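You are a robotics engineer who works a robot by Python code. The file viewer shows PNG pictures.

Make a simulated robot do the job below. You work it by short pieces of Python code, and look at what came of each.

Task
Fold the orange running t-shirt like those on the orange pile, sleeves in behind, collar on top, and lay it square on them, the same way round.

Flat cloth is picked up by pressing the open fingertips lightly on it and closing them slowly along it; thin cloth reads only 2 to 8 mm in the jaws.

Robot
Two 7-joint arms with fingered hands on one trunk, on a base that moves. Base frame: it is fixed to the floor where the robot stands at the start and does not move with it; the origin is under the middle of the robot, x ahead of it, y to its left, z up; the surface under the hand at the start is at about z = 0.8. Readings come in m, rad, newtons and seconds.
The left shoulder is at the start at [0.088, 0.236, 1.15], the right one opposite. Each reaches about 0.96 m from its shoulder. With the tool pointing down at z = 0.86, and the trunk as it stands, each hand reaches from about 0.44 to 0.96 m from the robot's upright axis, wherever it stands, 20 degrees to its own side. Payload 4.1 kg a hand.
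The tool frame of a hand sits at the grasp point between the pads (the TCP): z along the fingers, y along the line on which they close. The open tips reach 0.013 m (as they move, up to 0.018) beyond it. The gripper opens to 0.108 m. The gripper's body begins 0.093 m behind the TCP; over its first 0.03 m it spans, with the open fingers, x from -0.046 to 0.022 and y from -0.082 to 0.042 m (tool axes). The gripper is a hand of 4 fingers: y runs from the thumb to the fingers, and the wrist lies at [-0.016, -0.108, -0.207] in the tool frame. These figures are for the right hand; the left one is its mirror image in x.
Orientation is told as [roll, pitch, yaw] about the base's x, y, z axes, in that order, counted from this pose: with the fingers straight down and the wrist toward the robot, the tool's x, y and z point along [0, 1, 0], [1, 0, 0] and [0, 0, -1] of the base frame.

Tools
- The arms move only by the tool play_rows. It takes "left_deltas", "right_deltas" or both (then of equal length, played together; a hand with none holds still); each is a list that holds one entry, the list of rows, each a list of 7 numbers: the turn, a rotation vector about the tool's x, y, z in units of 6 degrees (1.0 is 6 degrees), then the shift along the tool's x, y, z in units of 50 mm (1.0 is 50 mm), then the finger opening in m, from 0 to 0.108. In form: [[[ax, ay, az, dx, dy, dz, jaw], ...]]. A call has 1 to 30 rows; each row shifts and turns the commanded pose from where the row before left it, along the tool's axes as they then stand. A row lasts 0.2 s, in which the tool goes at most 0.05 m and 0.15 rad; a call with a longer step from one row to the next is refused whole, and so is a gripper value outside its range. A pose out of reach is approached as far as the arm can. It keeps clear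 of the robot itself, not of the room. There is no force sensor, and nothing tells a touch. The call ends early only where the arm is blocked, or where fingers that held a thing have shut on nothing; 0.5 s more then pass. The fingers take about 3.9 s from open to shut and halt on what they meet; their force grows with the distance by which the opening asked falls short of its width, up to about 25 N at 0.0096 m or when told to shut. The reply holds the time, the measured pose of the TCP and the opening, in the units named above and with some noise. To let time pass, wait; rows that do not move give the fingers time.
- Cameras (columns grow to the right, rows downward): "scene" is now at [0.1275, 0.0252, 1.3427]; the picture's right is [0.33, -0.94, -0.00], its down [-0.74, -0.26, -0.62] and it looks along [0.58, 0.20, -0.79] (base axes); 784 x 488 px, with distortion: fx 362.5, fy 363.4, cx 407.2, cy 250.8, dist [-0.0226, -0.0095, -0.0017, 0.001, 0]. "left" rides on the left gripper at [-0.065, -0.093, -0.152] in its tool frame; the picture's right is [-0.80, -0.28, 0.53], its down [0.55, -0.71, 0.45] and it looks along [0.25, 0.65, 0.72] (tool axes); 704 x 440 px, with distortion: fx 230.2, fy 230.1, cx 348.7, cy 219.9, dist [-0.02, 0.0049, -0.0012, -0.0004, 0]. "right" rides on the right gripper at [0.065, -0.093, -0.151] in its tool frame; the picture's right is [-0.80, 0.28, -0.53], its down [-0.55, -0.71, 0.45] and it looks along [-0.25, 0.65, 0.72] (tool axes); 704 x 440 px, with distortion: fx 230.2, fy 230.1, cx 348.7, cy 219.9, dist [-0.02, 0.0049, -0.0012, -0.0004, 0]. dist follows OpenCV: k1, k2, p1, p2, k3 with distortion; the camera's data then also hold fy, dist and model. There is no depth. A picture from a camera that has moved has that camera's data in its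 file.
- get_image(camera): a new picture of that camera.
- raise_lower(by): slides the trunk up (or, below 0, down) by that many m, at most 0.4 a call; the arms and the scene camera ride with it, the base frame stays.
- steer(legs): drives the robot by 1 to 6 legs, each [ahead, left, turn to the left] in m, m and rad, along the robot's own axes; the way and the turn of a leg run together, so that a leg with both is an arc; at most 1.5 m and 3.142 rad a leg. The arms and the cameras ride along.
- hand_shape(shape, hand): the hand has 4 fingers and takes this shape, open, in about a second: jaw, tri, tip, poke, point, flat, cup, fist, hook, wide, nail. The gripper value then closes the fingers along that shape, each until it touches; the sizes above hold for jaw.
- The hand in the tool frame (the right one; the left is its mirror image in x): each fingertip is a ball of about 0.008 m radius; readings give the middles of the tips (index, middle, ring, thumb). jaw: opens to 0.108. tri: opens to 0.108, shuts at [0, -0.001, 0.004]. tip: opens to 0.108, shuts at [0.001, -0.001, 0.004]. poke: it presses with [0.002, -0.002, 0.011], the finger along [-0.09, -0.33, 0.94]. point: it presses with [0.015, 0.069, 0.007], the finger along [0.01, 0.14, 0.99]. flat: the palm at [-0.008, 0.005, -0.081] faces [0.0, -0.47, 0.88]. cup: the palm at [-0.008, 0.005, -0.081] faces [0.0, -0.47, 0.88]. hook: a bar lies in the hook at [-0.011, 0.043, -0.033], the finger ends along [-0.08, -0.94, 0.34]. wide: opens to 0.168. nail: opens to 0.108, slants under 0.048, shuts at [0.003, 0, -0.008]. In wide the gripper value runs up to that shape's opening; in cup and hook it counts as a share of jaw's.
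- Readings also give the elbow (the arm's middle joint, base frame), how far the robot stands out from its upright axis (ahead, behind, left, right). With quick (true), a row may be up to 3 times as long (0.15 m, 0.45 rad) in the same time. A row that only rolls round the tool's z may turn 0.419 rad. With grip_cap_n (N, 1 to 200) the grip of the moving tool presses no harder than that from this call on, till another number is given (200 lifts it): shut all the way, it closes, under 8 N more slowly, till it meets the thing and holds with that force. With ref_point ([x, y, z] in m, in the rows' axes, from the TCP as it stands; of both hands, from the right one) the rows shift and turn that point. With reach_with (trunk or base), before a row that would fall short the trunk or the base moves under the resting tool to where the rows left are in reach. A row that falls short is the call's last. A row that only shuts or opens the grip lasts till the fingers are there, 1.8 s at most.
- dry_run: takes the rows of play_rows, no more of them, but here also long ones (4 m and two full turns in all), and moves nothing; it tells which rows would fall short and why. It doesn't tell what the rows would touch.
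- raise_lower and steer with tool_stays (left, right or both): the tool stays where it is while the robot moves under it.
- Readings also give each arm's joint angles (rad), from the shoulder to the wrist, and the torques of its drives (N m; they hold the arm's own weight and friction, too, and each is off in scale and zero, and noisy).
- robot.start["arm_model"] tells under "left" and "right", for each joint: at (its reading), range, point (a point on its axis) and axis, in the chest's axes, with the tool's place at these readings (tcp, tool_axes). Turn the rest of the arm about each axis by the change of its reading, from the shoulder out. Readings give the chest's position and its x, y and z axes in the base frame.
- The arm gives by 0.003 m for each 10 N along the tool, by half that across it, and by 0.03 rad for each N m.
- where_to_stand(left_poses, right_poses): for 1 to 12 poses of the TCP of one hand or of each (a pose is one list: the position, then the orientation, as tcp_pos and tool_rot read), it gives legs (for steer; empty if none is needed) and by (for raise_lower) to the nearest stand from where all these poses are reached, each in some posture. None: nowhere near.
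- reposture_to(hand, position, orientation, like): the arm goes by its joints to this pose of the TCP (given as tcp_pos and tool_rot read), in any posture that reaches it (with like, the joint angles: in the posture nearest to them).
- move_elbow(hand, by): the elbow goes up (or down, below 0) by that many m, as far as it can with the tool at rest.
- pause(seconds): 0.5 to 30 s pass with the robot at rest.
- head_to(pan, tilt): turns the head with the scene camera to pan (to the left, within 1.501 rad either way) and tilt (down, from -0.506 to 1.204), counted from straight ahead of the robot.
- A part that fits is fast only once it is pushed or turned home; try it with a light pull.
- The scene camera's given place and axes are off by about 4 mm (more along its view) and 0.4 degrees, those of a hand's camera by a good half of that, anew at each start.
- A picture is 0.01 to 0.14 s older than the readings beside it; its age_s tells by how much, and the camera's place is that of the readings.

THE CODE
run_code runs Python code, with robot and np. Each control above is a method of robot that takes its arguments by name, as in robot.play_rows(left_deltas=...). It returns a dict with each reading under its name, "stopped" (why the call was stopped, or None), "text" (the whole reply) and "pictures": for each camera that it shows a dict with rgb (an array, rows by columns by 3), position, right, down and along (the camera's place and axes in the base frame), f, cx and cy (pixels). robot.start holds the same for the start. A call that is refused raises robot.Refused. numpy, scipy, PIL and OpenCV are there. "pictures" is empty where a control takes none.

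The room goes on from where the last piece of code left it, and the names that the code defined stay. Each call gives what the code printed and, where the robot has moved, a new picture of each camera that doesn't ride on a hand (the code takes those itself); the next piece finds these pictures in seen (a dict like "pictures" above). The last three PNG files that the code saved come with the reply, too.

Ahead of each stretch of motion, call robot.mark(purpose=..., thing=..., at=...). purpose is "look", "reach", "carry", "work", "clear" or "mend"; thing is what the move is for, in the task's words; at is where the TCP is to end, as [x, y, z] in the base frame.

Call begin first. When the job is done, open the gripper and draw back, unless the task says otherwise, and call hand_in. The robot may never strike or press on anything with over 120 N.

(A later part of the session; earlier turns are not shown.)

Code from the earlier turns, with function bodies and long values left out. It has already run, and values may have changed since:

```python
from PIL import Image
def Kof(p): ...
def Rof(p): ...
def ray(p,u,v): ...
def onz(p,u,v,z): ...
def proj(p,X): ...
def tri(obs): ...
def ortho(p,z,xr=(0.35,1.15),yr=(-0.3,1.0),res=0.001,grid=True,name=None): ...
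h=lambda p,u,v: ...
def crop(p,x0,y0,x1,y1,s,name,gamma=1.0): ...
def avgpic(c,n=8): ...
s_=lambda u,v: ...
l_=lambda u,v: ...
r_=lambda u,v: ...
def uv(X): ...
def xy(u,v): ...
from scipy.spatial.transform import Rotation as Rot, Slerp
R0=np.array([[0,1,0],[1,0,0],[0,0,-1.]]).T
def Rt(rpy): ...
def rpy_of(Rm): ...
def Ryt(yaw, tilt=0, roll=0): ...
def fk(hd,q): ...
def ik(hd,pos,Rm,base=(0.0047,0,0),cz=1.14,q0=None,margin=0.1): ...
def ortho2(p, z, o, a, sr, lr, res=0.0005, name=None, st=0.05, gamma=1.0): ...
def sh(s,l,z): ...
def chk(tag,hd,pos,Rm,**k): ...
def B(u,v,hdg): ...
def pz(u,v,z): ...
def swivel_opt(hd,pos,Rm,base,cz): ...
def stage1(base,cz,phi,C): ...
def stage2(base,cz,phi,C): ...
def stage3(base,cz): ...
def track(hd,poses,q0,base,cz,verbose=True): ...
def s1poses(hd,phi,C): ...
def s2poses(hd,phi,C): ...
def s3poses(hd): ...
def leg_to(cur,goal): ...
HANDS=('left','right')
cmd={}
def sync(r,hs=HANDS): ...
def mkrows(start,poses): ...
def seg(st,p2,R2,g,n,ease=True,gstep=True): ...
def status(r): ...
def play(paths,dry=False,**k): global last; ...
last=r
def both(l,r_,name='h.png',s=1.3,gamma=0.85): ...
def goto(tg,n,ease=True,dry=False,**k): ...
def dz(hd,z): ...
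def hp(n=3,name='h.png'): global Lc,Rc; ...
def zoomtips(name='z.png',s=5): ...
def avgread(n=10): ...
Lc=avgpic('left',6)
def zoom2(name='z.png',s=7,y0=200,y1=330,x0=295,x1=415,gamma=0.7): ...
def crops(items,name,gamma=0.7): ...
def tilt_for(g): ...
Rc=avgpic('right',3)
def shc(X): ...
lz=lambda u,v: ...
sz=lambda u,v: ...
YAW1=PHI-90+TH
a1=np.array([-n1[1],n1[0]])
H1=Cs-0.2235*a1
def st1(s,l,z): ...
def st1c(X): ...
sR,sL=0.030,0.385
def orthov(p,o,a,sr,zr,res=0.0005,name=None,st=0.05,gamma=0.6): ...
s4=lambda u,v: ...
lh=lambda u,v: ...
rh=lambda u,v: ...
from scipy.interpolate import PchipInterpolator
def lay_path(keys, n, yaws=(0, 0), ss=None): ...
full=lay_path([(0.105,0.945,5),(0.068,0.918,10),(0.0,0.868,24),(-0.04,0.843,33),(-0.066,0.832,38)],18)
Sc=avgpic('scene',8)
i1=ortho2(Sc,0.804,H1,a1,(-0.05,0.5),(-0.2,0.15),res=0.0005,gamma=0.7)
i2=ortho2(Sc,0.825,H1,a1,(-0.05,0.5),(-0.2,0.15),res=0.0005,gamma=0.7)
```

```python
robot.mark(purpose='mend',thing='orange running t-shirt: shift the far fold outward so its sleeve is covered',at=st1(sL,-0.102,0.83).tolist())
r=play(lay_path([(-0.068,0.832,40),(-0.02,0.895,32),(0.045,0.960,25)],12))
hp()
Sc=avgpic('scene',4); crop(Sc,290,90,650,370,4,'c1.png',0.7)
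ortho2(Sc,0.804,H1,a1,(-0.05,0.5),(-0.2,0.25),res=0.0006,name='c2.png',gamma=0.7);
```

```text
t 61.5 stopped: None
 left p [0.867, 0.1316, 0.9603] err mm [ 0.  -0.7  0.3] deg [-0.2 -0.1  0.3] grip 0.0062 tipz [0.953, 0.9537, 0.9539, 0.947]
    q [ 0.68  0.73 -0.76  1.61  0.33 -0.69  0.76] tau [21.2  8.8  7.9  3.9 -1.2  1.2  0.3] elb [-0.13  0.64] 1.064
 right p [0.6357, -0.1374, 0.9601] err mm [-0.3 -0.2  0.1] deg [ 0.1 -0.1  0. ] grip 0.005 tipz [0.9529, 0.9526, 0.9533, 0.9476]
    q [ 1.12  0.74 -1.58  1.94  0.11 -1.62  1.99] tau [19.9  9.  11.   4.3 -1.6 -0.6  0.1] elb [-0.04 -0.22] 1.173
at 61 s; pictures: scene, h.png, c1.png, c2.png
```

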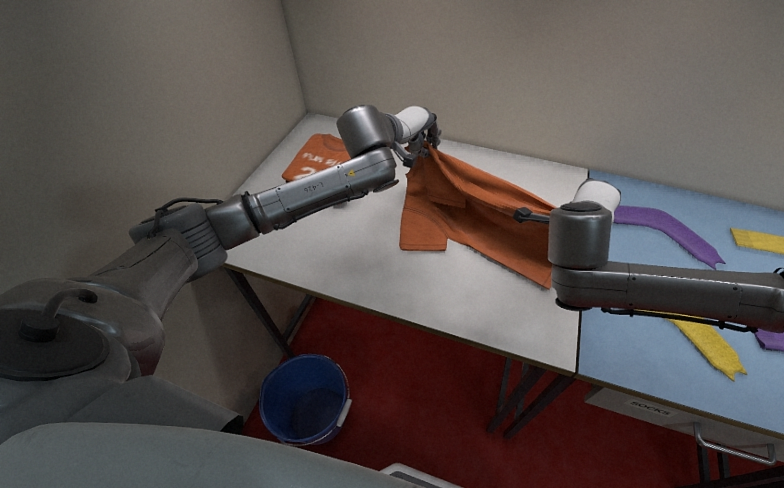

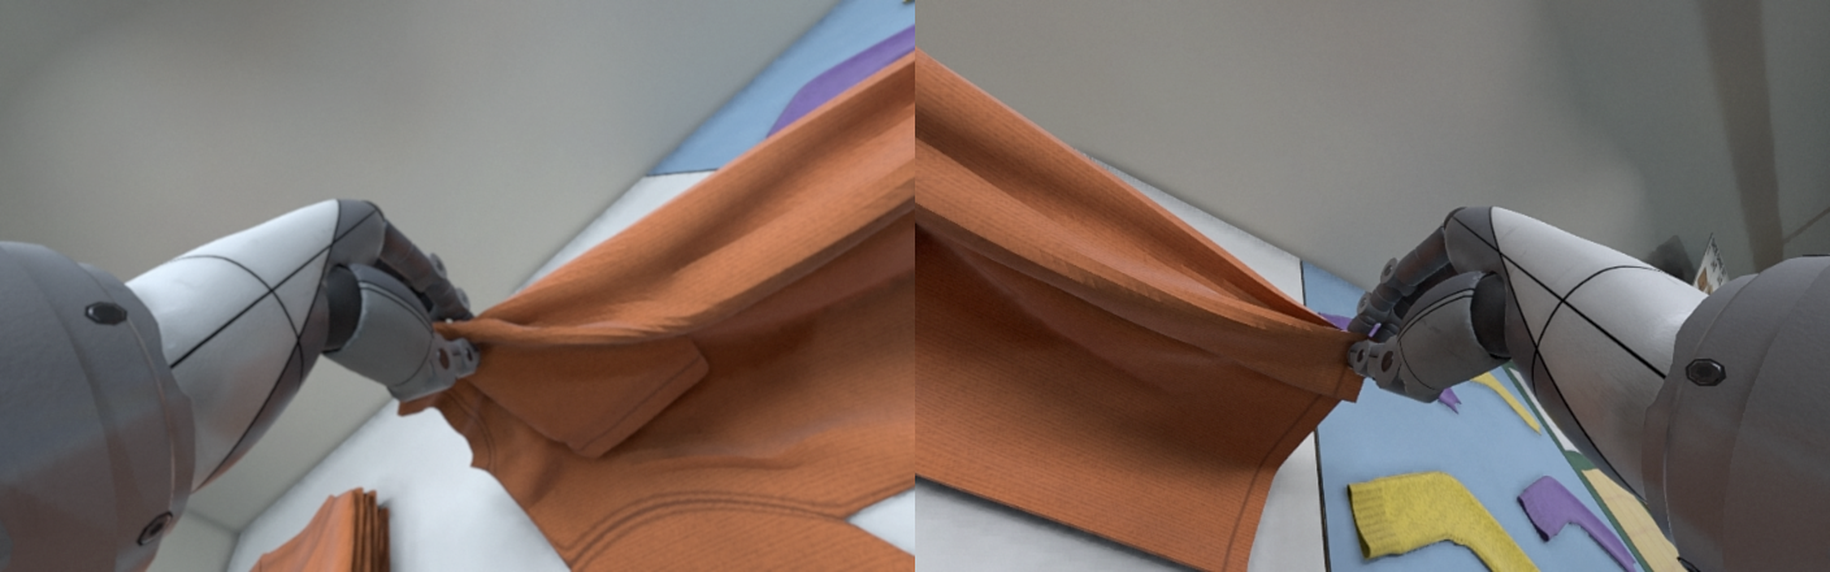

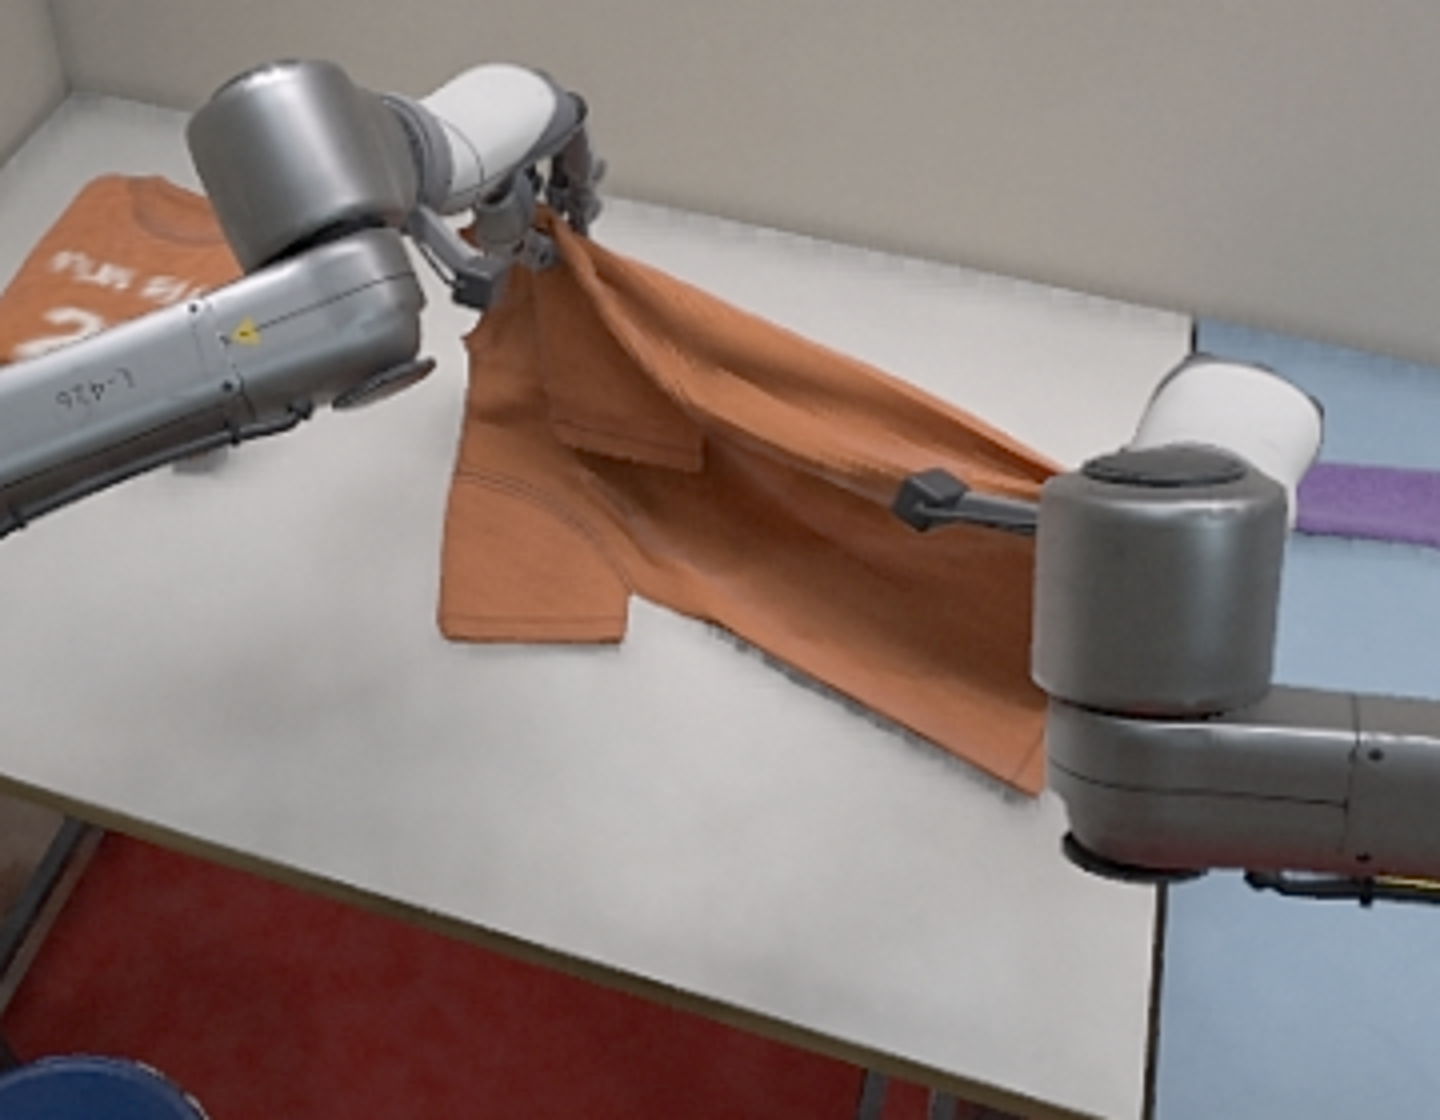

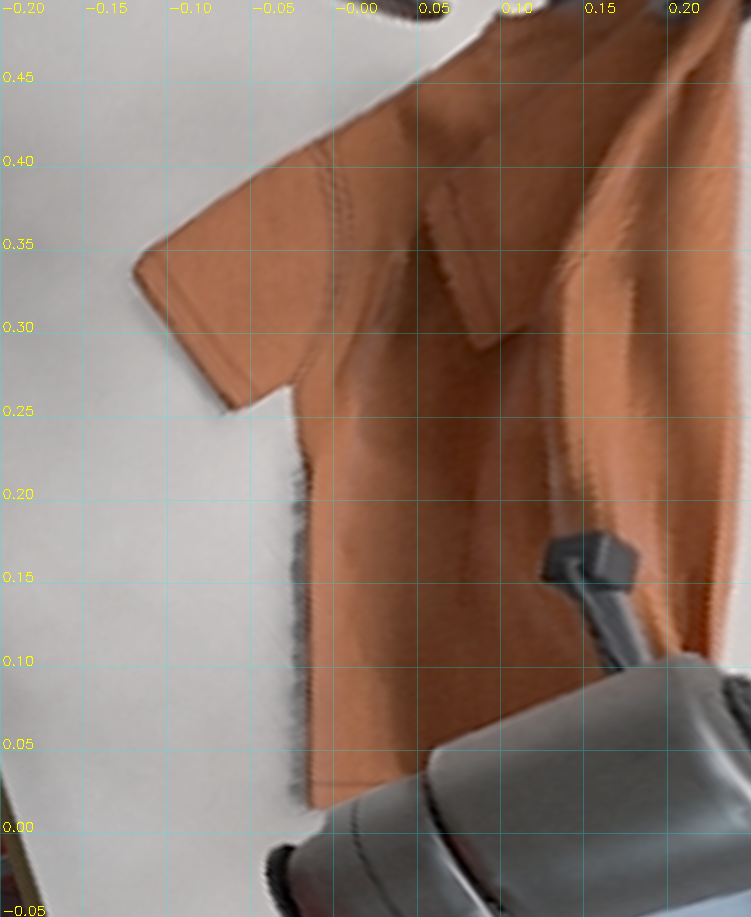

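```python
pth=lay_path([(0.045,0.960,25),(0.0,0.925,30),(-0.05,0.878,35),(-0.085,0.848,38),(-0.104,0.834,38)],15)
d=play(pth,dry=True)
if 'every row is in reach' in d['text']:
    r=play(pth)
    hp()
    Sc=avgpic('scene',6); crop(Sc,290,90,650,370,4,'c1.png',0.7)
    i1=ortho2(Sc,0.804,H1,a1,(-0.05,0.5),(-0.2,0.15),res=0.0005,gamma=0.7)
    i2=ortho2(Sc,0.825,H1,a1,(-0.05,0.5),(-0.2,0.15),res=0.0005,gamma=0.7)
    Image.fromarray(np.hstack([i1,i2])).save('c2.png')
```

```text
every row is in reach
left fingertips at the last pose, as now bent (base frame): [[0.757, 0.216, 0.838], [0.769, 0.229, 0.838], [0.776, 0.247, 0.837], [0.75, 0.231, 0.828]]
right fingertips at the last pose, as now bent (base frame): [[0.537, -0.041, 0.838], [0.525, -0.054, 0.838], [0.509, -0.064, 0.837], [0.522, -0.037, 0.83]]
t 65.0 stopped: None
 left p [0.7545, 0.2289, 0.8348] err mm [ 0.6 -0.4  0.8] deg [ 0.2  0.1 -0.1] grip 0.0064 tipz [0.8299, 0.8308, 0.8297, 0.8211]
    q [ 0.08  0.56 -0.47  1.69 -0.18 -0.26  0.74] tau [10.6  7.6  4.5  7.  -0.7  1.2  0.4] elb [-0.32  0.62] 0.942
 right p [0.5222, -0.0397, 0.8338] err mm [-0.6  0.6 -0.2] deg [ 0.3 -0.   0.2] grip 0.0052 tipz [0.8291, 0.829, 0.8279, 0.8206]
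    q [ 0.83  0.48 -1.84  1.84 -0.39 -1.95  2.17] tau [14.5  5.4  8.3  6.6 -1.5 -0.8  0.1] elb [-0.09 -0.16] 1.036
at 65 s; pictures: scene, h.png, c1.png, c2.png
```

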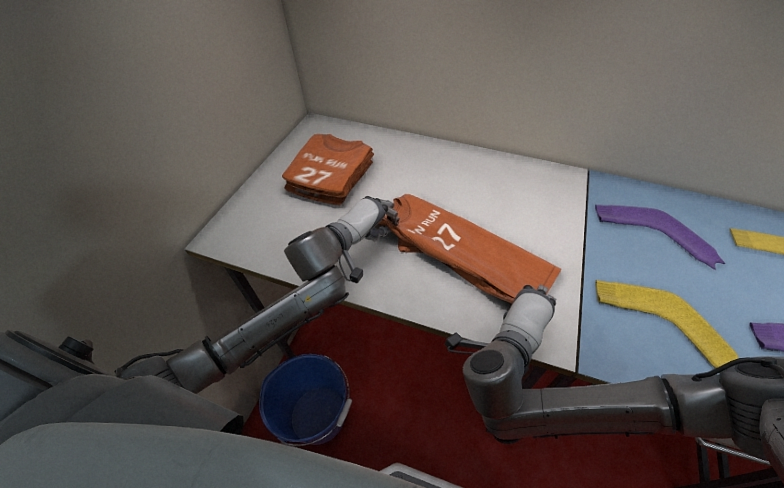

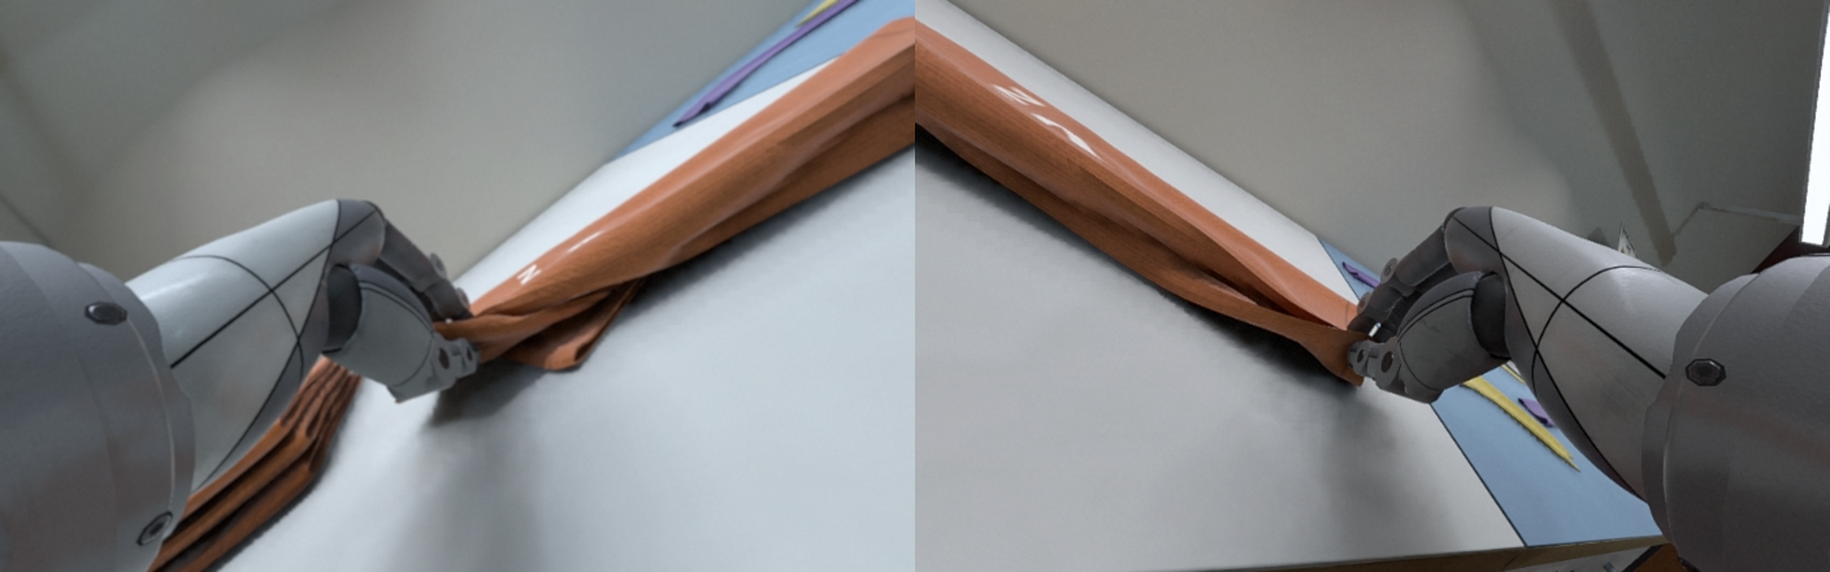

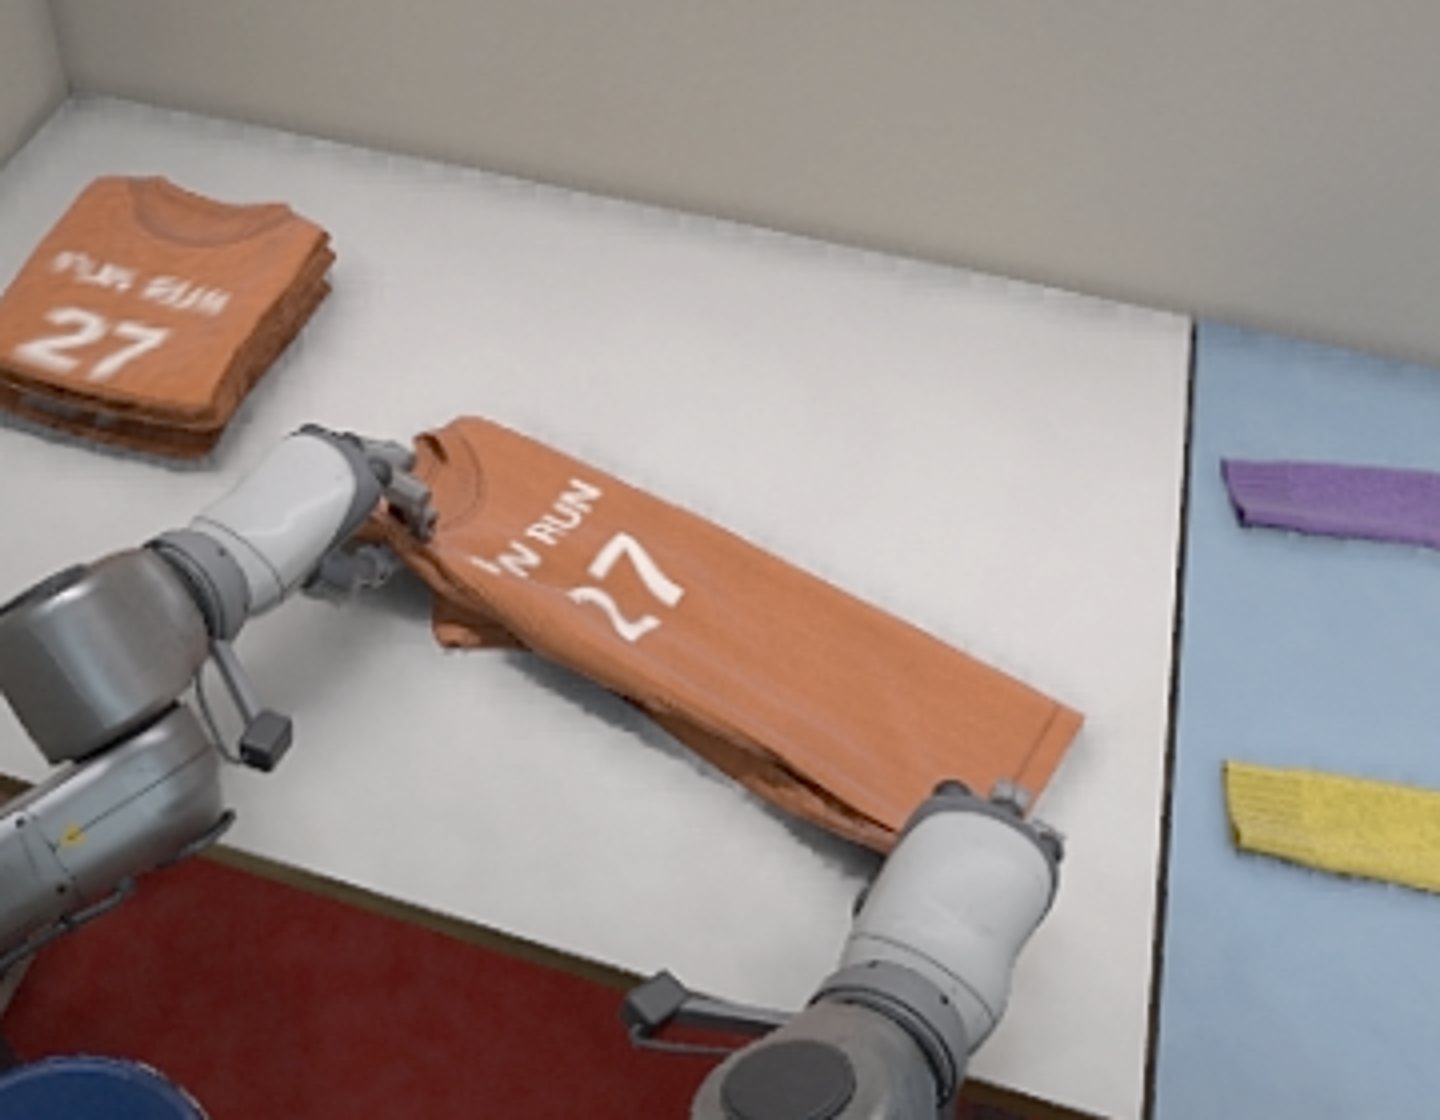

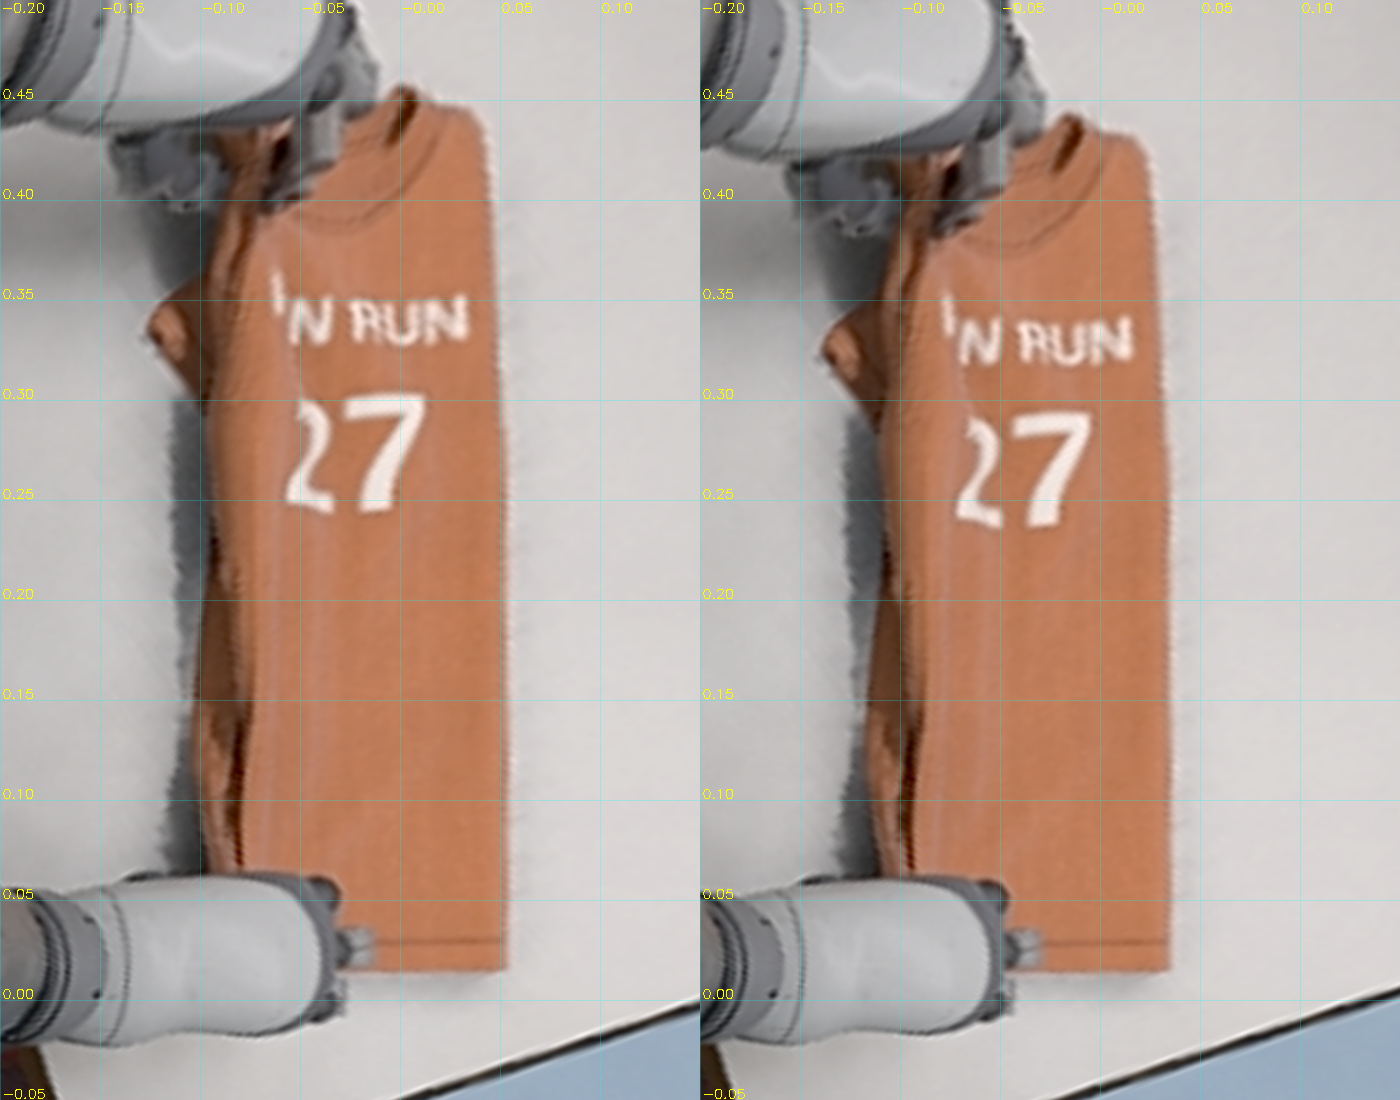

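```python
robot.mark(purpose='clear',thing='orange running t-shirt',at=st1(sL,-0.18,0.88).tolist())
keys=[(-0.104,0.834,38),(-0.104,0.834,38),(-0.104,0.834,38),(-0.105,0.834,37),(-0.112,0.834,34),(-0.122,0.833,30),(-0.134,0.833,26),(-0.146,0.833,22),(-0.158,0.835,19),(-0.169,0.842,16),(-0.177,0.856,13),(-0.181,0.874,11),(-0.182,0.89,10)]
pth={hd:[[st1(s,l,z),Ryt(YAW1,t),0.026] for l,z,t in keys] for hd,s in (('left',sL),('right',sR))}
d=play(pth,dry=True)
if 'every row is in reach' in d['text']:
    r=play(pth)
    hp()
    Sc=avgpic('scene',6); crop(Sc,290,90,650,370,4,'c1.png',0.7)
    i1=ortho2(Sc,0.82,H1,a1,(-0.05,0.5),(-0.2,0.1),res=0.0005,gamma=0.7)
    i2=ortho2(Lc,0.82,H1,a1,(-0.05,0.5),(-0.2,0.1),res=0.0005,gamma=0.7)
    i3=ortho2(Rc,0.82,H1,a1,(-0.05,0.5),(-0.2,0.1),res=0.0005,gamma=0.7)
    Image.fromarray(np.hstack([i1,i2,i3])).save('c2.png')
```

```text
every row is in reach
left fingertips at the last pose, as now bent (base frame): [[0.698, 0.266, 0.888], [0.71, 0.28, 0.888], [0.718, 0.297, 0.89], [0.689, 0.283, 0.887]]
right fingertips at the last pose, as now bent (base frame): [[0.478, 0.01, 0.888], [0.466, -0.004, 0.887], [0.45, -0.013, 0.89], [0.461, 0.015, 0.889]]
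t 68.9 stopped: None
 left p [0.6949, 0.2799, 0.8911] err mm [ 0.3 -0.1  1.1] deg [-0.   0.1 -0.1] grip 0.0272 tipz [0.8831, 0.8831, 0.8869, 0.8758]
    q [ 0.3   1.05 -0.75  2.13  0.35 -0.88  0.85] tau [12.5 11.1  6.7  3.7 -1.1  1.   0.3] elb [-0.27  0.75] 1.082
 right p [0.4633, 0.0108, 0.8897] err mm [-0.3  0.3 -0.3] deg [ 0.2  0.4 -0. ] grip 0.0264 tipz [0.881, 0.8812, 0.8846, 0.875]
    q [ 0.48  0.39 -1.25  2.19 -0.27 -2.01  1.56] tau [10.4  1.9  6.7  9.  -1.5 -0.   0. ] elb [-0.18 -0.15] 0.955
at 69 s; pictures: scene, h.png, c1.png, c2.png
```

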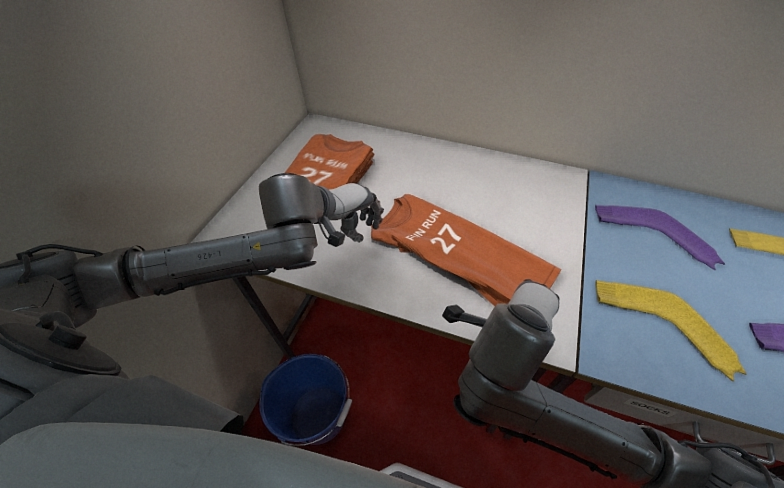

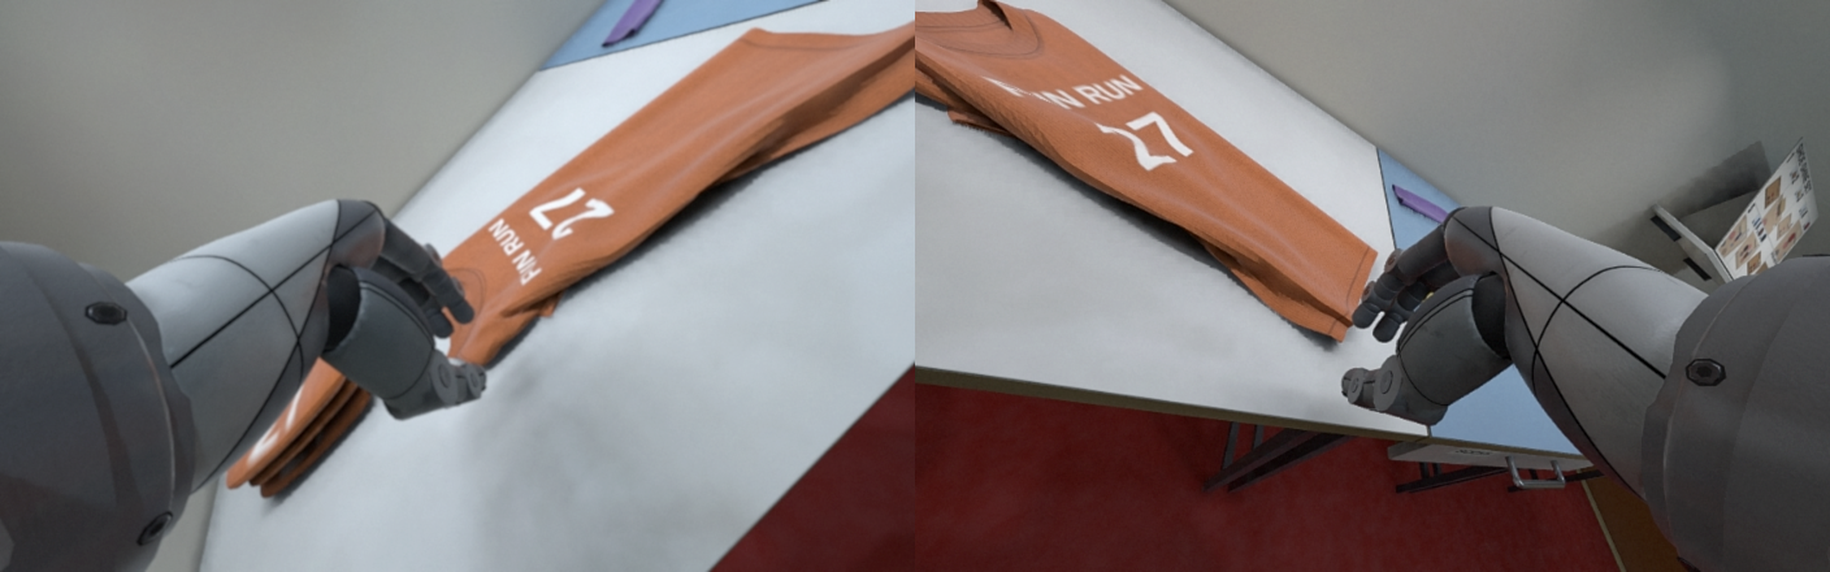

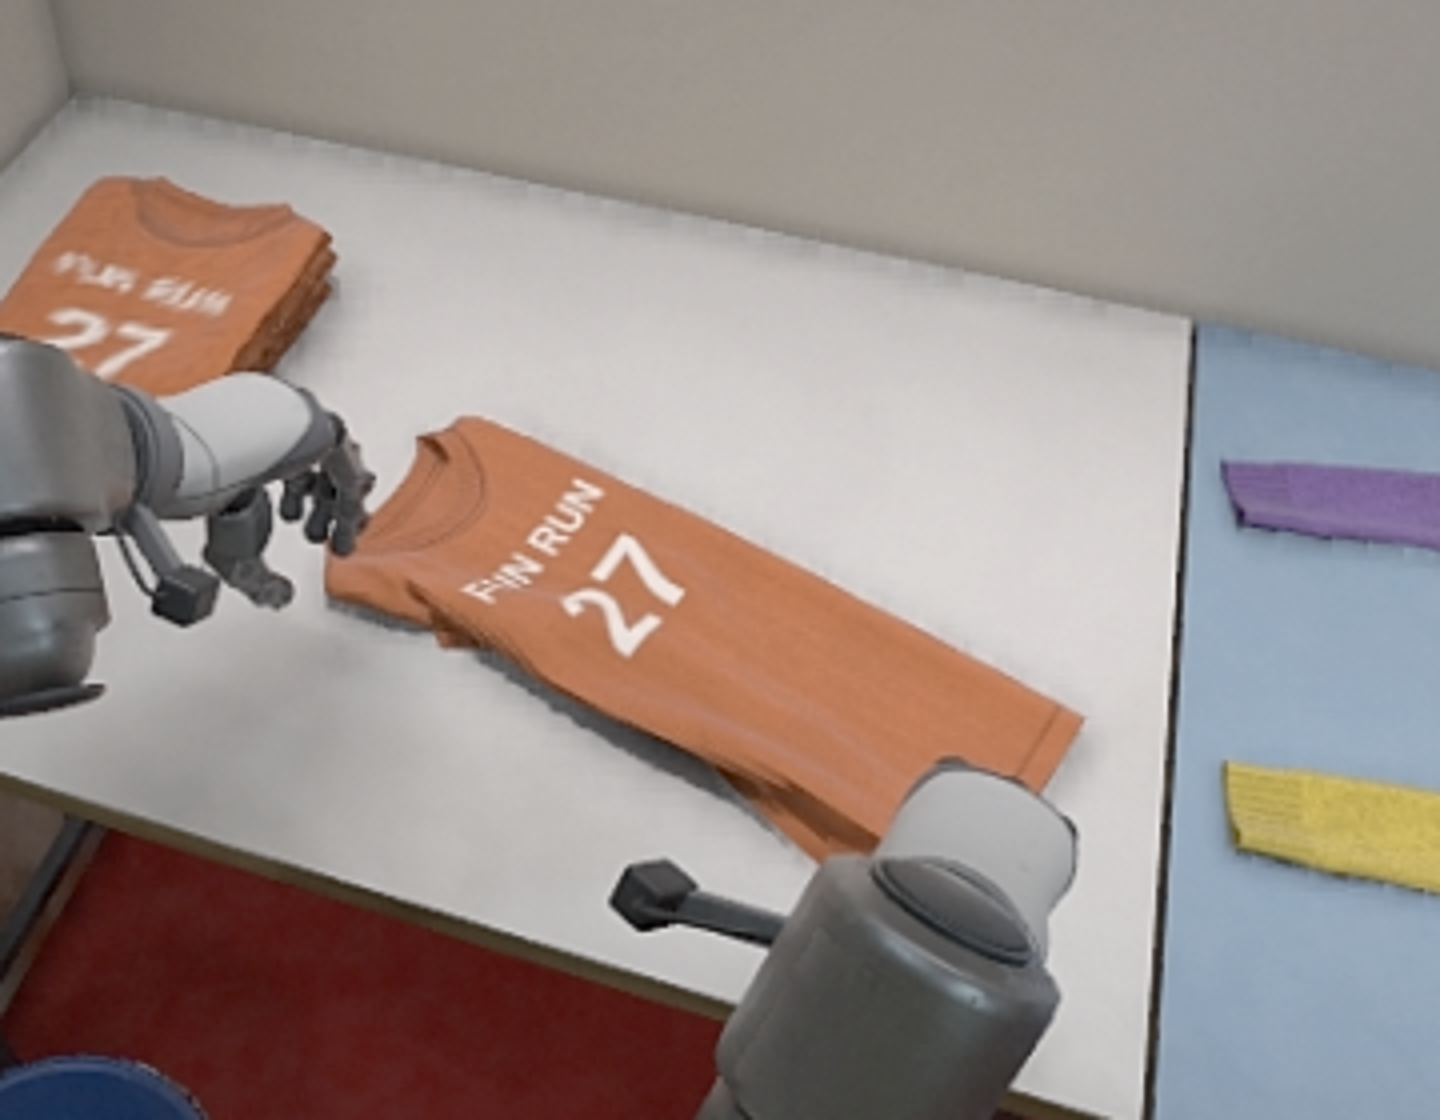

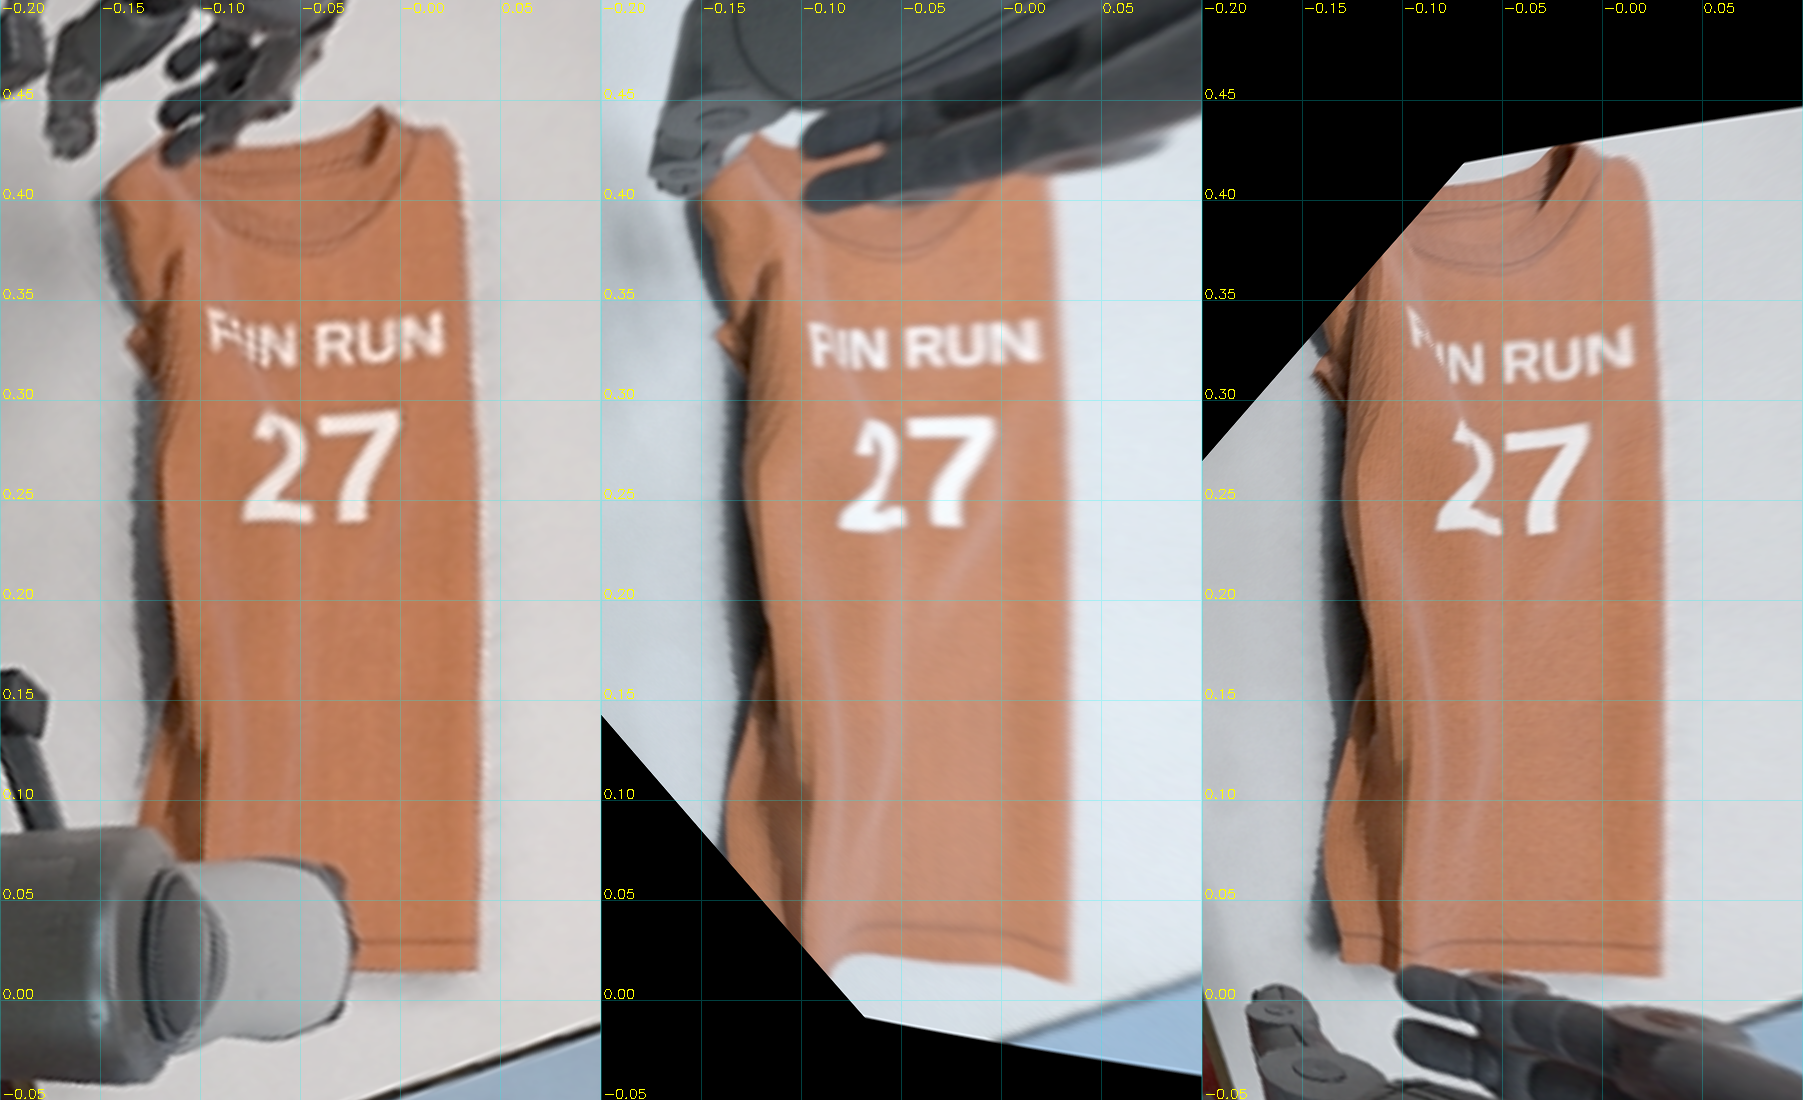

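```python
Ls,Rs,Ss=Lc,Rc,Sc
def o2pix(p,z,s,l): 
    q=proj(p,st1(s,l,z))[0]; return (p,q[0],q[1])
def feat(name,a,b,c=None):
    o=[]
    for p,off,t in ((Ss,0,a),(Ls,600,b),(Rs,1200,c)):
        if t is not None: o.append(o2pix(p,0.82,0.5-t[1]*0.0005,-0.2+(t[0]-off)*0.0005))
    X,e=tri(o); X2,e2=tri(o[-2:]); print(name,st1c(X),e,st1c(X2))
feat('7 top right',(399,411),(995,419),(1591,423))
feat('7 bottom',(338,522),(936,527),(1529,533))
feat('2 bottom left',(243,522),(838,529),(1435,524))
feat('2 bottom right',(313,522),(906,527),(1501,536))
feat('N top right',(443,314),(1041,320),(1632,326))
feat('F top left',(209,310),(810,325),(1408,307))
feat('collar bottom',(305,247),(893,251),(1480,274))
feat('hem far',(479,971),(1073,984),(1663,976))
def pair(mid,yaw,tilt,half,toe=13,roll=9):
    # rigid pair of hands; yaw in base frame (deg)
    Rp=Rot.from_euler('xyz',np.radians([0,-tilt,yaw])).as_matrix(); out={}
    for hd,g in (('left',-1),('right',1)):
        out[hd]=(np.array(mid)+Rp@np.array([0,-g*half,0]), Rp@Rot.from_euler('xyz',np.radians([g*roll,0,g*toe])).as_matrix()@R0)
    return out
pr=pair(st1(0.222,-0.05,0.82),YAW1+90,0,0.058)
for hd,cx in (('left',-0.065),('right',0.065)):
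    p,Rm=pr[hd]; print(hd,'cam',st1c(p+Rm@np.array([cx,-0.093,-0.151])),'wrist',st1c(p+Rm@np.array([-cx/4,-0.108,-0.207])))
for b in ((-0.35,-0.15,45),(-0.34,0.0,40),(-0.31,0.21,22)):
    print(b)
    for hd in HANDS:
        ps=[(f'mid{z}',*pair(st1(0.222,-0.05,z),YAW1+90,t,0.058)[hd]) for z,t in ((0.9,3),(0.82,5),(1.1,5))]
        track(hd,ps,r[hd+'_joint angles'] if hd=='left' else [0.83,0.69,-0.76,1.42,1.12,-1.01,0.05],B(*b),1.27)
```

```text
7 top right [ 0.292 -0.001  0.819] [0.0029, 0.0013, 0.0018] [ 0.29  -0.002  0.819]
7 bottom [ 0.237 -0.031  0.819] [0.0024, 0.001, 0.0022] [ 0.236 -0.031  0.818]
2 bottom left [ 0.237 -0.083  0.822] [0.0022, 0.0009, 0.0016] [ 0.237 -0.084  0.822]
2 bottom right [ 0.237 -0.043  0.817] [0.0033, 0.0012, 0.0024] [ 0.235 -0.043  0.816]
N top right [0.341 0.021 0.819] [0.0021, 0.0014, 0.0019] [0.34  0.021 0.819]
F top left [ 0.338 -0.103  0.828] [0.0024, 0.0014, 0.0013] [ 0.337 -0.104  0.828]
collar bottom [ 0.379 -0.044  0.811] [0.0032, 0.0021, 0.0035] [ 0.376 -0.047  0.812]
hem far [0.013 0.033 0.822] [0.0037, 0.0013, 0.0029] [0.012 0.031 0.822]
left cam [ 0.122 -0.089  0.979] wrist [ 0.128 -0.179  1.022]
right cam [ 0.122 -0.011  0.979] wrist [0.128 0.08  1.022]
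(-0.35, -0.15, 45)
   l mid0.9   e0.000/0 [ 0.75  0.17 -0.93  1.57  0.06 -1.55  1.4 ] elb [-0.27  0.27] 1.0
   l mid0.82  e0.000/0 [ 0.68  0.16 -1.02  1.41 -0.04 -1.36  1.48] elb [-0.29  0.25] 0.98
   l mid1.1   e0.000/0 [ 1.06  0.23 -0.81  1.78  0.31 -1.91  1.4 ] elb [-0.22  0.32] 1.11
   r mid0.9   e0.000/0 [ 0.78  0.66 -0.76  1.54  1.09 -0.98  0.1 ] elb [ 0.2 -0.2] 1.08
   r mid0.82  e0.000/0 [ 0.71  0.59 -0.79  1.4   1.05 -0.83 -0.01] elb [ 0.17 -0.19] 1.05
   r mid1.1   e0.000/0 [ 1.    0.79 -0.64  1.72  1.24 -1.23  0.26] elb [ 0.24 -0.19] 1.17
(-0.34, 0.0, 40)
   l mid0.9   e0.000/0 [ 0.61  0.01 -1.01  1.71 -0.16 -1.79  1.49] elb [-0.24  0.34] 0.96
   l mid0.82  e0.000/0 [ 0.54  0.04 -1.1   1.56 -0.23 -1.61  1.59] elb [-0.26  0.34] 0.95
   l mid1.1   e0.017/8 [ 0.66 -0.3  -0.64  1.86 -0.51 -1.91  0.95] elb [-0.17  0.25] 0.99
   r mid0.9   e0.000/0 [ 0.59  0.86 -0.71  1.87  1.13 -0.99  0.1 ] elb [ 0.2  -0.19] 1.08
   r mid0.82  e0.000/0 [ 0.51  0.78 -0.75  1.74  1.07 -0.84 -0.02] elb [ 0.17 -0.19] 1.04
   r mid1.1   e0.000/0 [ 0.83  1.01 -0.55  2.03  1.37 -1.21  0.27] elb [ 0.24 -0.19] 1.17
(-0.31, 0.21, 22)
   l mid0.9   e0.001/1 [ 0.21 -0.3  -0.97  1.72 -0.76 -1.91  1.42] elb [-0.21  0.36] 0.92
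   l mid0.82  e0.000/0 [ 0.16 -0.24 -1.01  1.56 -0.75 -1.76  1.58] elb [-0.23  0.37] 0.91
   l mid1.1   e0.042/21 [ 0.35 -0.3  -0.98  2.05 -0.89 -1.91  1.17] elb [-0.17  0.37] 0.94
   r mid0.9   e0.000/0 [ 0.56  0.94 -0.74  2.03  1.32 -1.01 -0.14] elb [ 0.13 -0.17] 1.09
   r mid0.82  e0.000/0 [ 0.47  0.86 -0.79  1.9   1.27 -0.89 -0.29] elb [ 0.11 -0.16] 1.05
   r mid1.1   e0.000/0 [ 0.81  1.1  -0.54  2.18  1.61 -1.18  0.05] elb [ 0.17 -0.18] 1.19
at 69 s; pictures: none, as the robot has not moved
```

```python
MID=st1(0.222,-0.050,0.82)
robot.mark(purpose='reach',thing='orange running t-shirt (middle of the strip, for the half fold)',at=MID.tolist())
b2=B(-0.36,-0.17,47)
cur=last['robot x, y, heading']; lg=leg_to(cur,b2); print(cur,lg)
r=robot.steer(legs=[lg]); print(r['stopped'],r['robot x, y, heading'])
sync(r); last=r; status(r)
for hd in HANDS: cmd[hd][2]=0.026
Sc=avgpic('scene',6)
ortho2(Sc,0.82,H1,a1,(-0.05,0.5),(-0.2,0.1),res=0.0005,gamma=0.7,name='c2.png');
```

```text
[0.0535, 0.2448, -0.387] [-0.0630549461863011, -0.3775868986314772, 0.8128603374866163]
None [-0.0041, -0.1286, 0.404]
t 71.5 stopped: None
 left p [0.4186, 0.3545, 0.8899] err mm [0. 0. 0.] deg [0. 0. 0.] grip 0.0272 tipz [0.8819, 0.8819, 0.8857, 0.8746]
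    q [ 0.3   1.05 -0.75  2.13  0.35 -0.88  0.85] tau [11.9 11.8  7.4  4.2 -1.2  1.   0.4] elb [-0.63  0.34] 1.082
 right p [0.4491, 0.0008, 0.8902] err mm [0. 0. 0.] deg [0. 0. 0.] grip 0.0264 tipz [0.8816, 0.8818, 0.8852, 0.8754]
    q [ 0.49  0.39 -1.25  2.19 -0.27 -2.02  1.56] tau [10.8  1.6  6.8  9.5 -1.6 -0.2  0.1] elb [ 0.07 -0.22] 0.954
at 72 s; pictures: scene, c2.png
```

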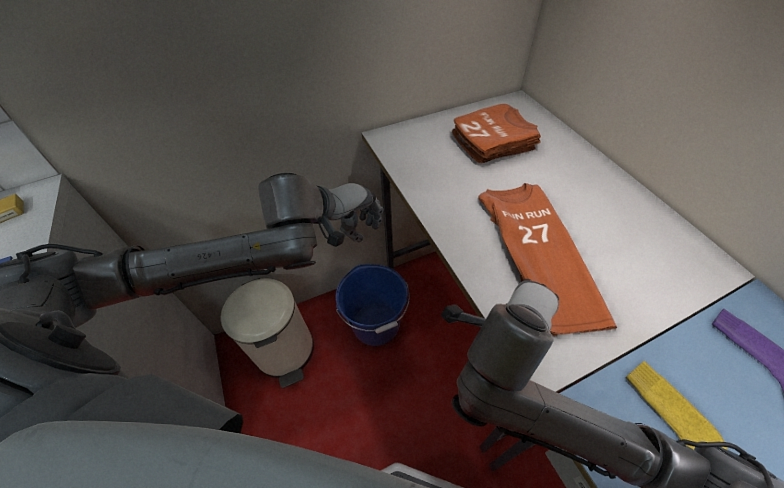

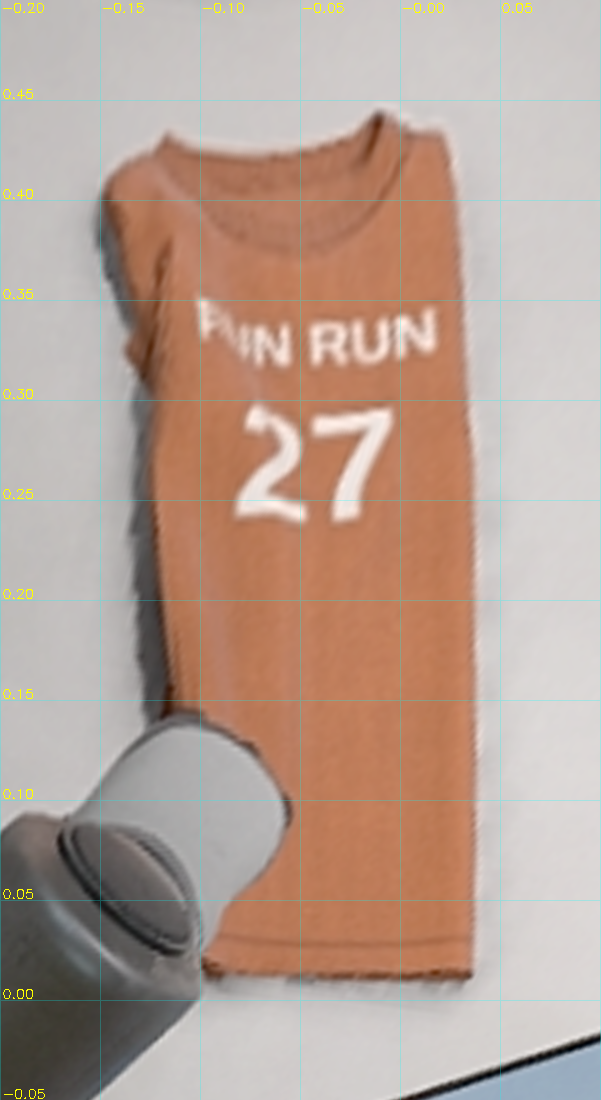

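```python
S2=Sc
for k,(a,b,z) in {'counter floor':(215,335,0),'counter floor2':(222,400,0),'counter top':(62,175,0.88),'pedal':(303,383,0.03),'pedal2':(281,387,0.03),'bucket base near':(378,346,0),'bucket rim near':(378,331,0.25),'bucket handle':(388,331,0.2),'leg':(483,449,0),'leg2':(492,468,0)}.items():
    X=onz(S2,a,b,z); print(k,uv(X).round(3))
YAW2=YAW1+90
HALF=0.056
MID=st1(0.222,-0.048,0.865)
pr=pair(MID,YAW2,3,HALF)
def via(st,mid,end,Rend,g,n):
    p,Rm,_=st; sl=Slerp([0,1],Rot.from_matrix([Rm,Rend])); out=[]
    for i in range(1,n+1):
        t=i/n; e=0.5*t+0.5*(3*t*t-2*t**3)
        out.append([(1-e)**2*p+2*e*(1-e)*np.array(mid)+e*e*np.array(end),sl(min(1,e*1.1)).as_matrix(),g])
    return out
W2=0.060
pth={'left':via(cmd['left'],st1(0.25,-0.22,0.96),pr['left'][0],pr['left'][1],W2,16),
     'right':via(cmd['right'],st1(0.16,0.03,0.95),pr['right'][0],pr['right'][1],W2,16)}
d=play(pth,dry=True)
```

```text
counter floor [-0.769  0.91 ]
counter floor2 [-0.781  0.611]
counter top [-0.798  0.955]
pedal [-0.467  0.531]
pedal2 [-0.55   0.552]
bucket base near [-0.136  0.562]
bucket rim near [-0.14   0.509]
bucket handle [-0.1    0.516]
leg [0.059 0.031]
leg2 [ 0.055 -0.034]
every row is in reach
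left fingertips at the last pose, as now bent (base frame): [[0.67, 0.109, 0.863], [0.659, 0.122, 0.86], [0.648, 0.139, 0.862], [0.63, 0.092, 0.86]]
right fingertips at the last pose, as now bent (base frame): [[0.734, 0.054, 0.864], [0.75, 0.046, 0.861], [0.766, 0.038, 0.862], [0.723, 0.012, 0.861]]
at 72 s; pictures: scene
```

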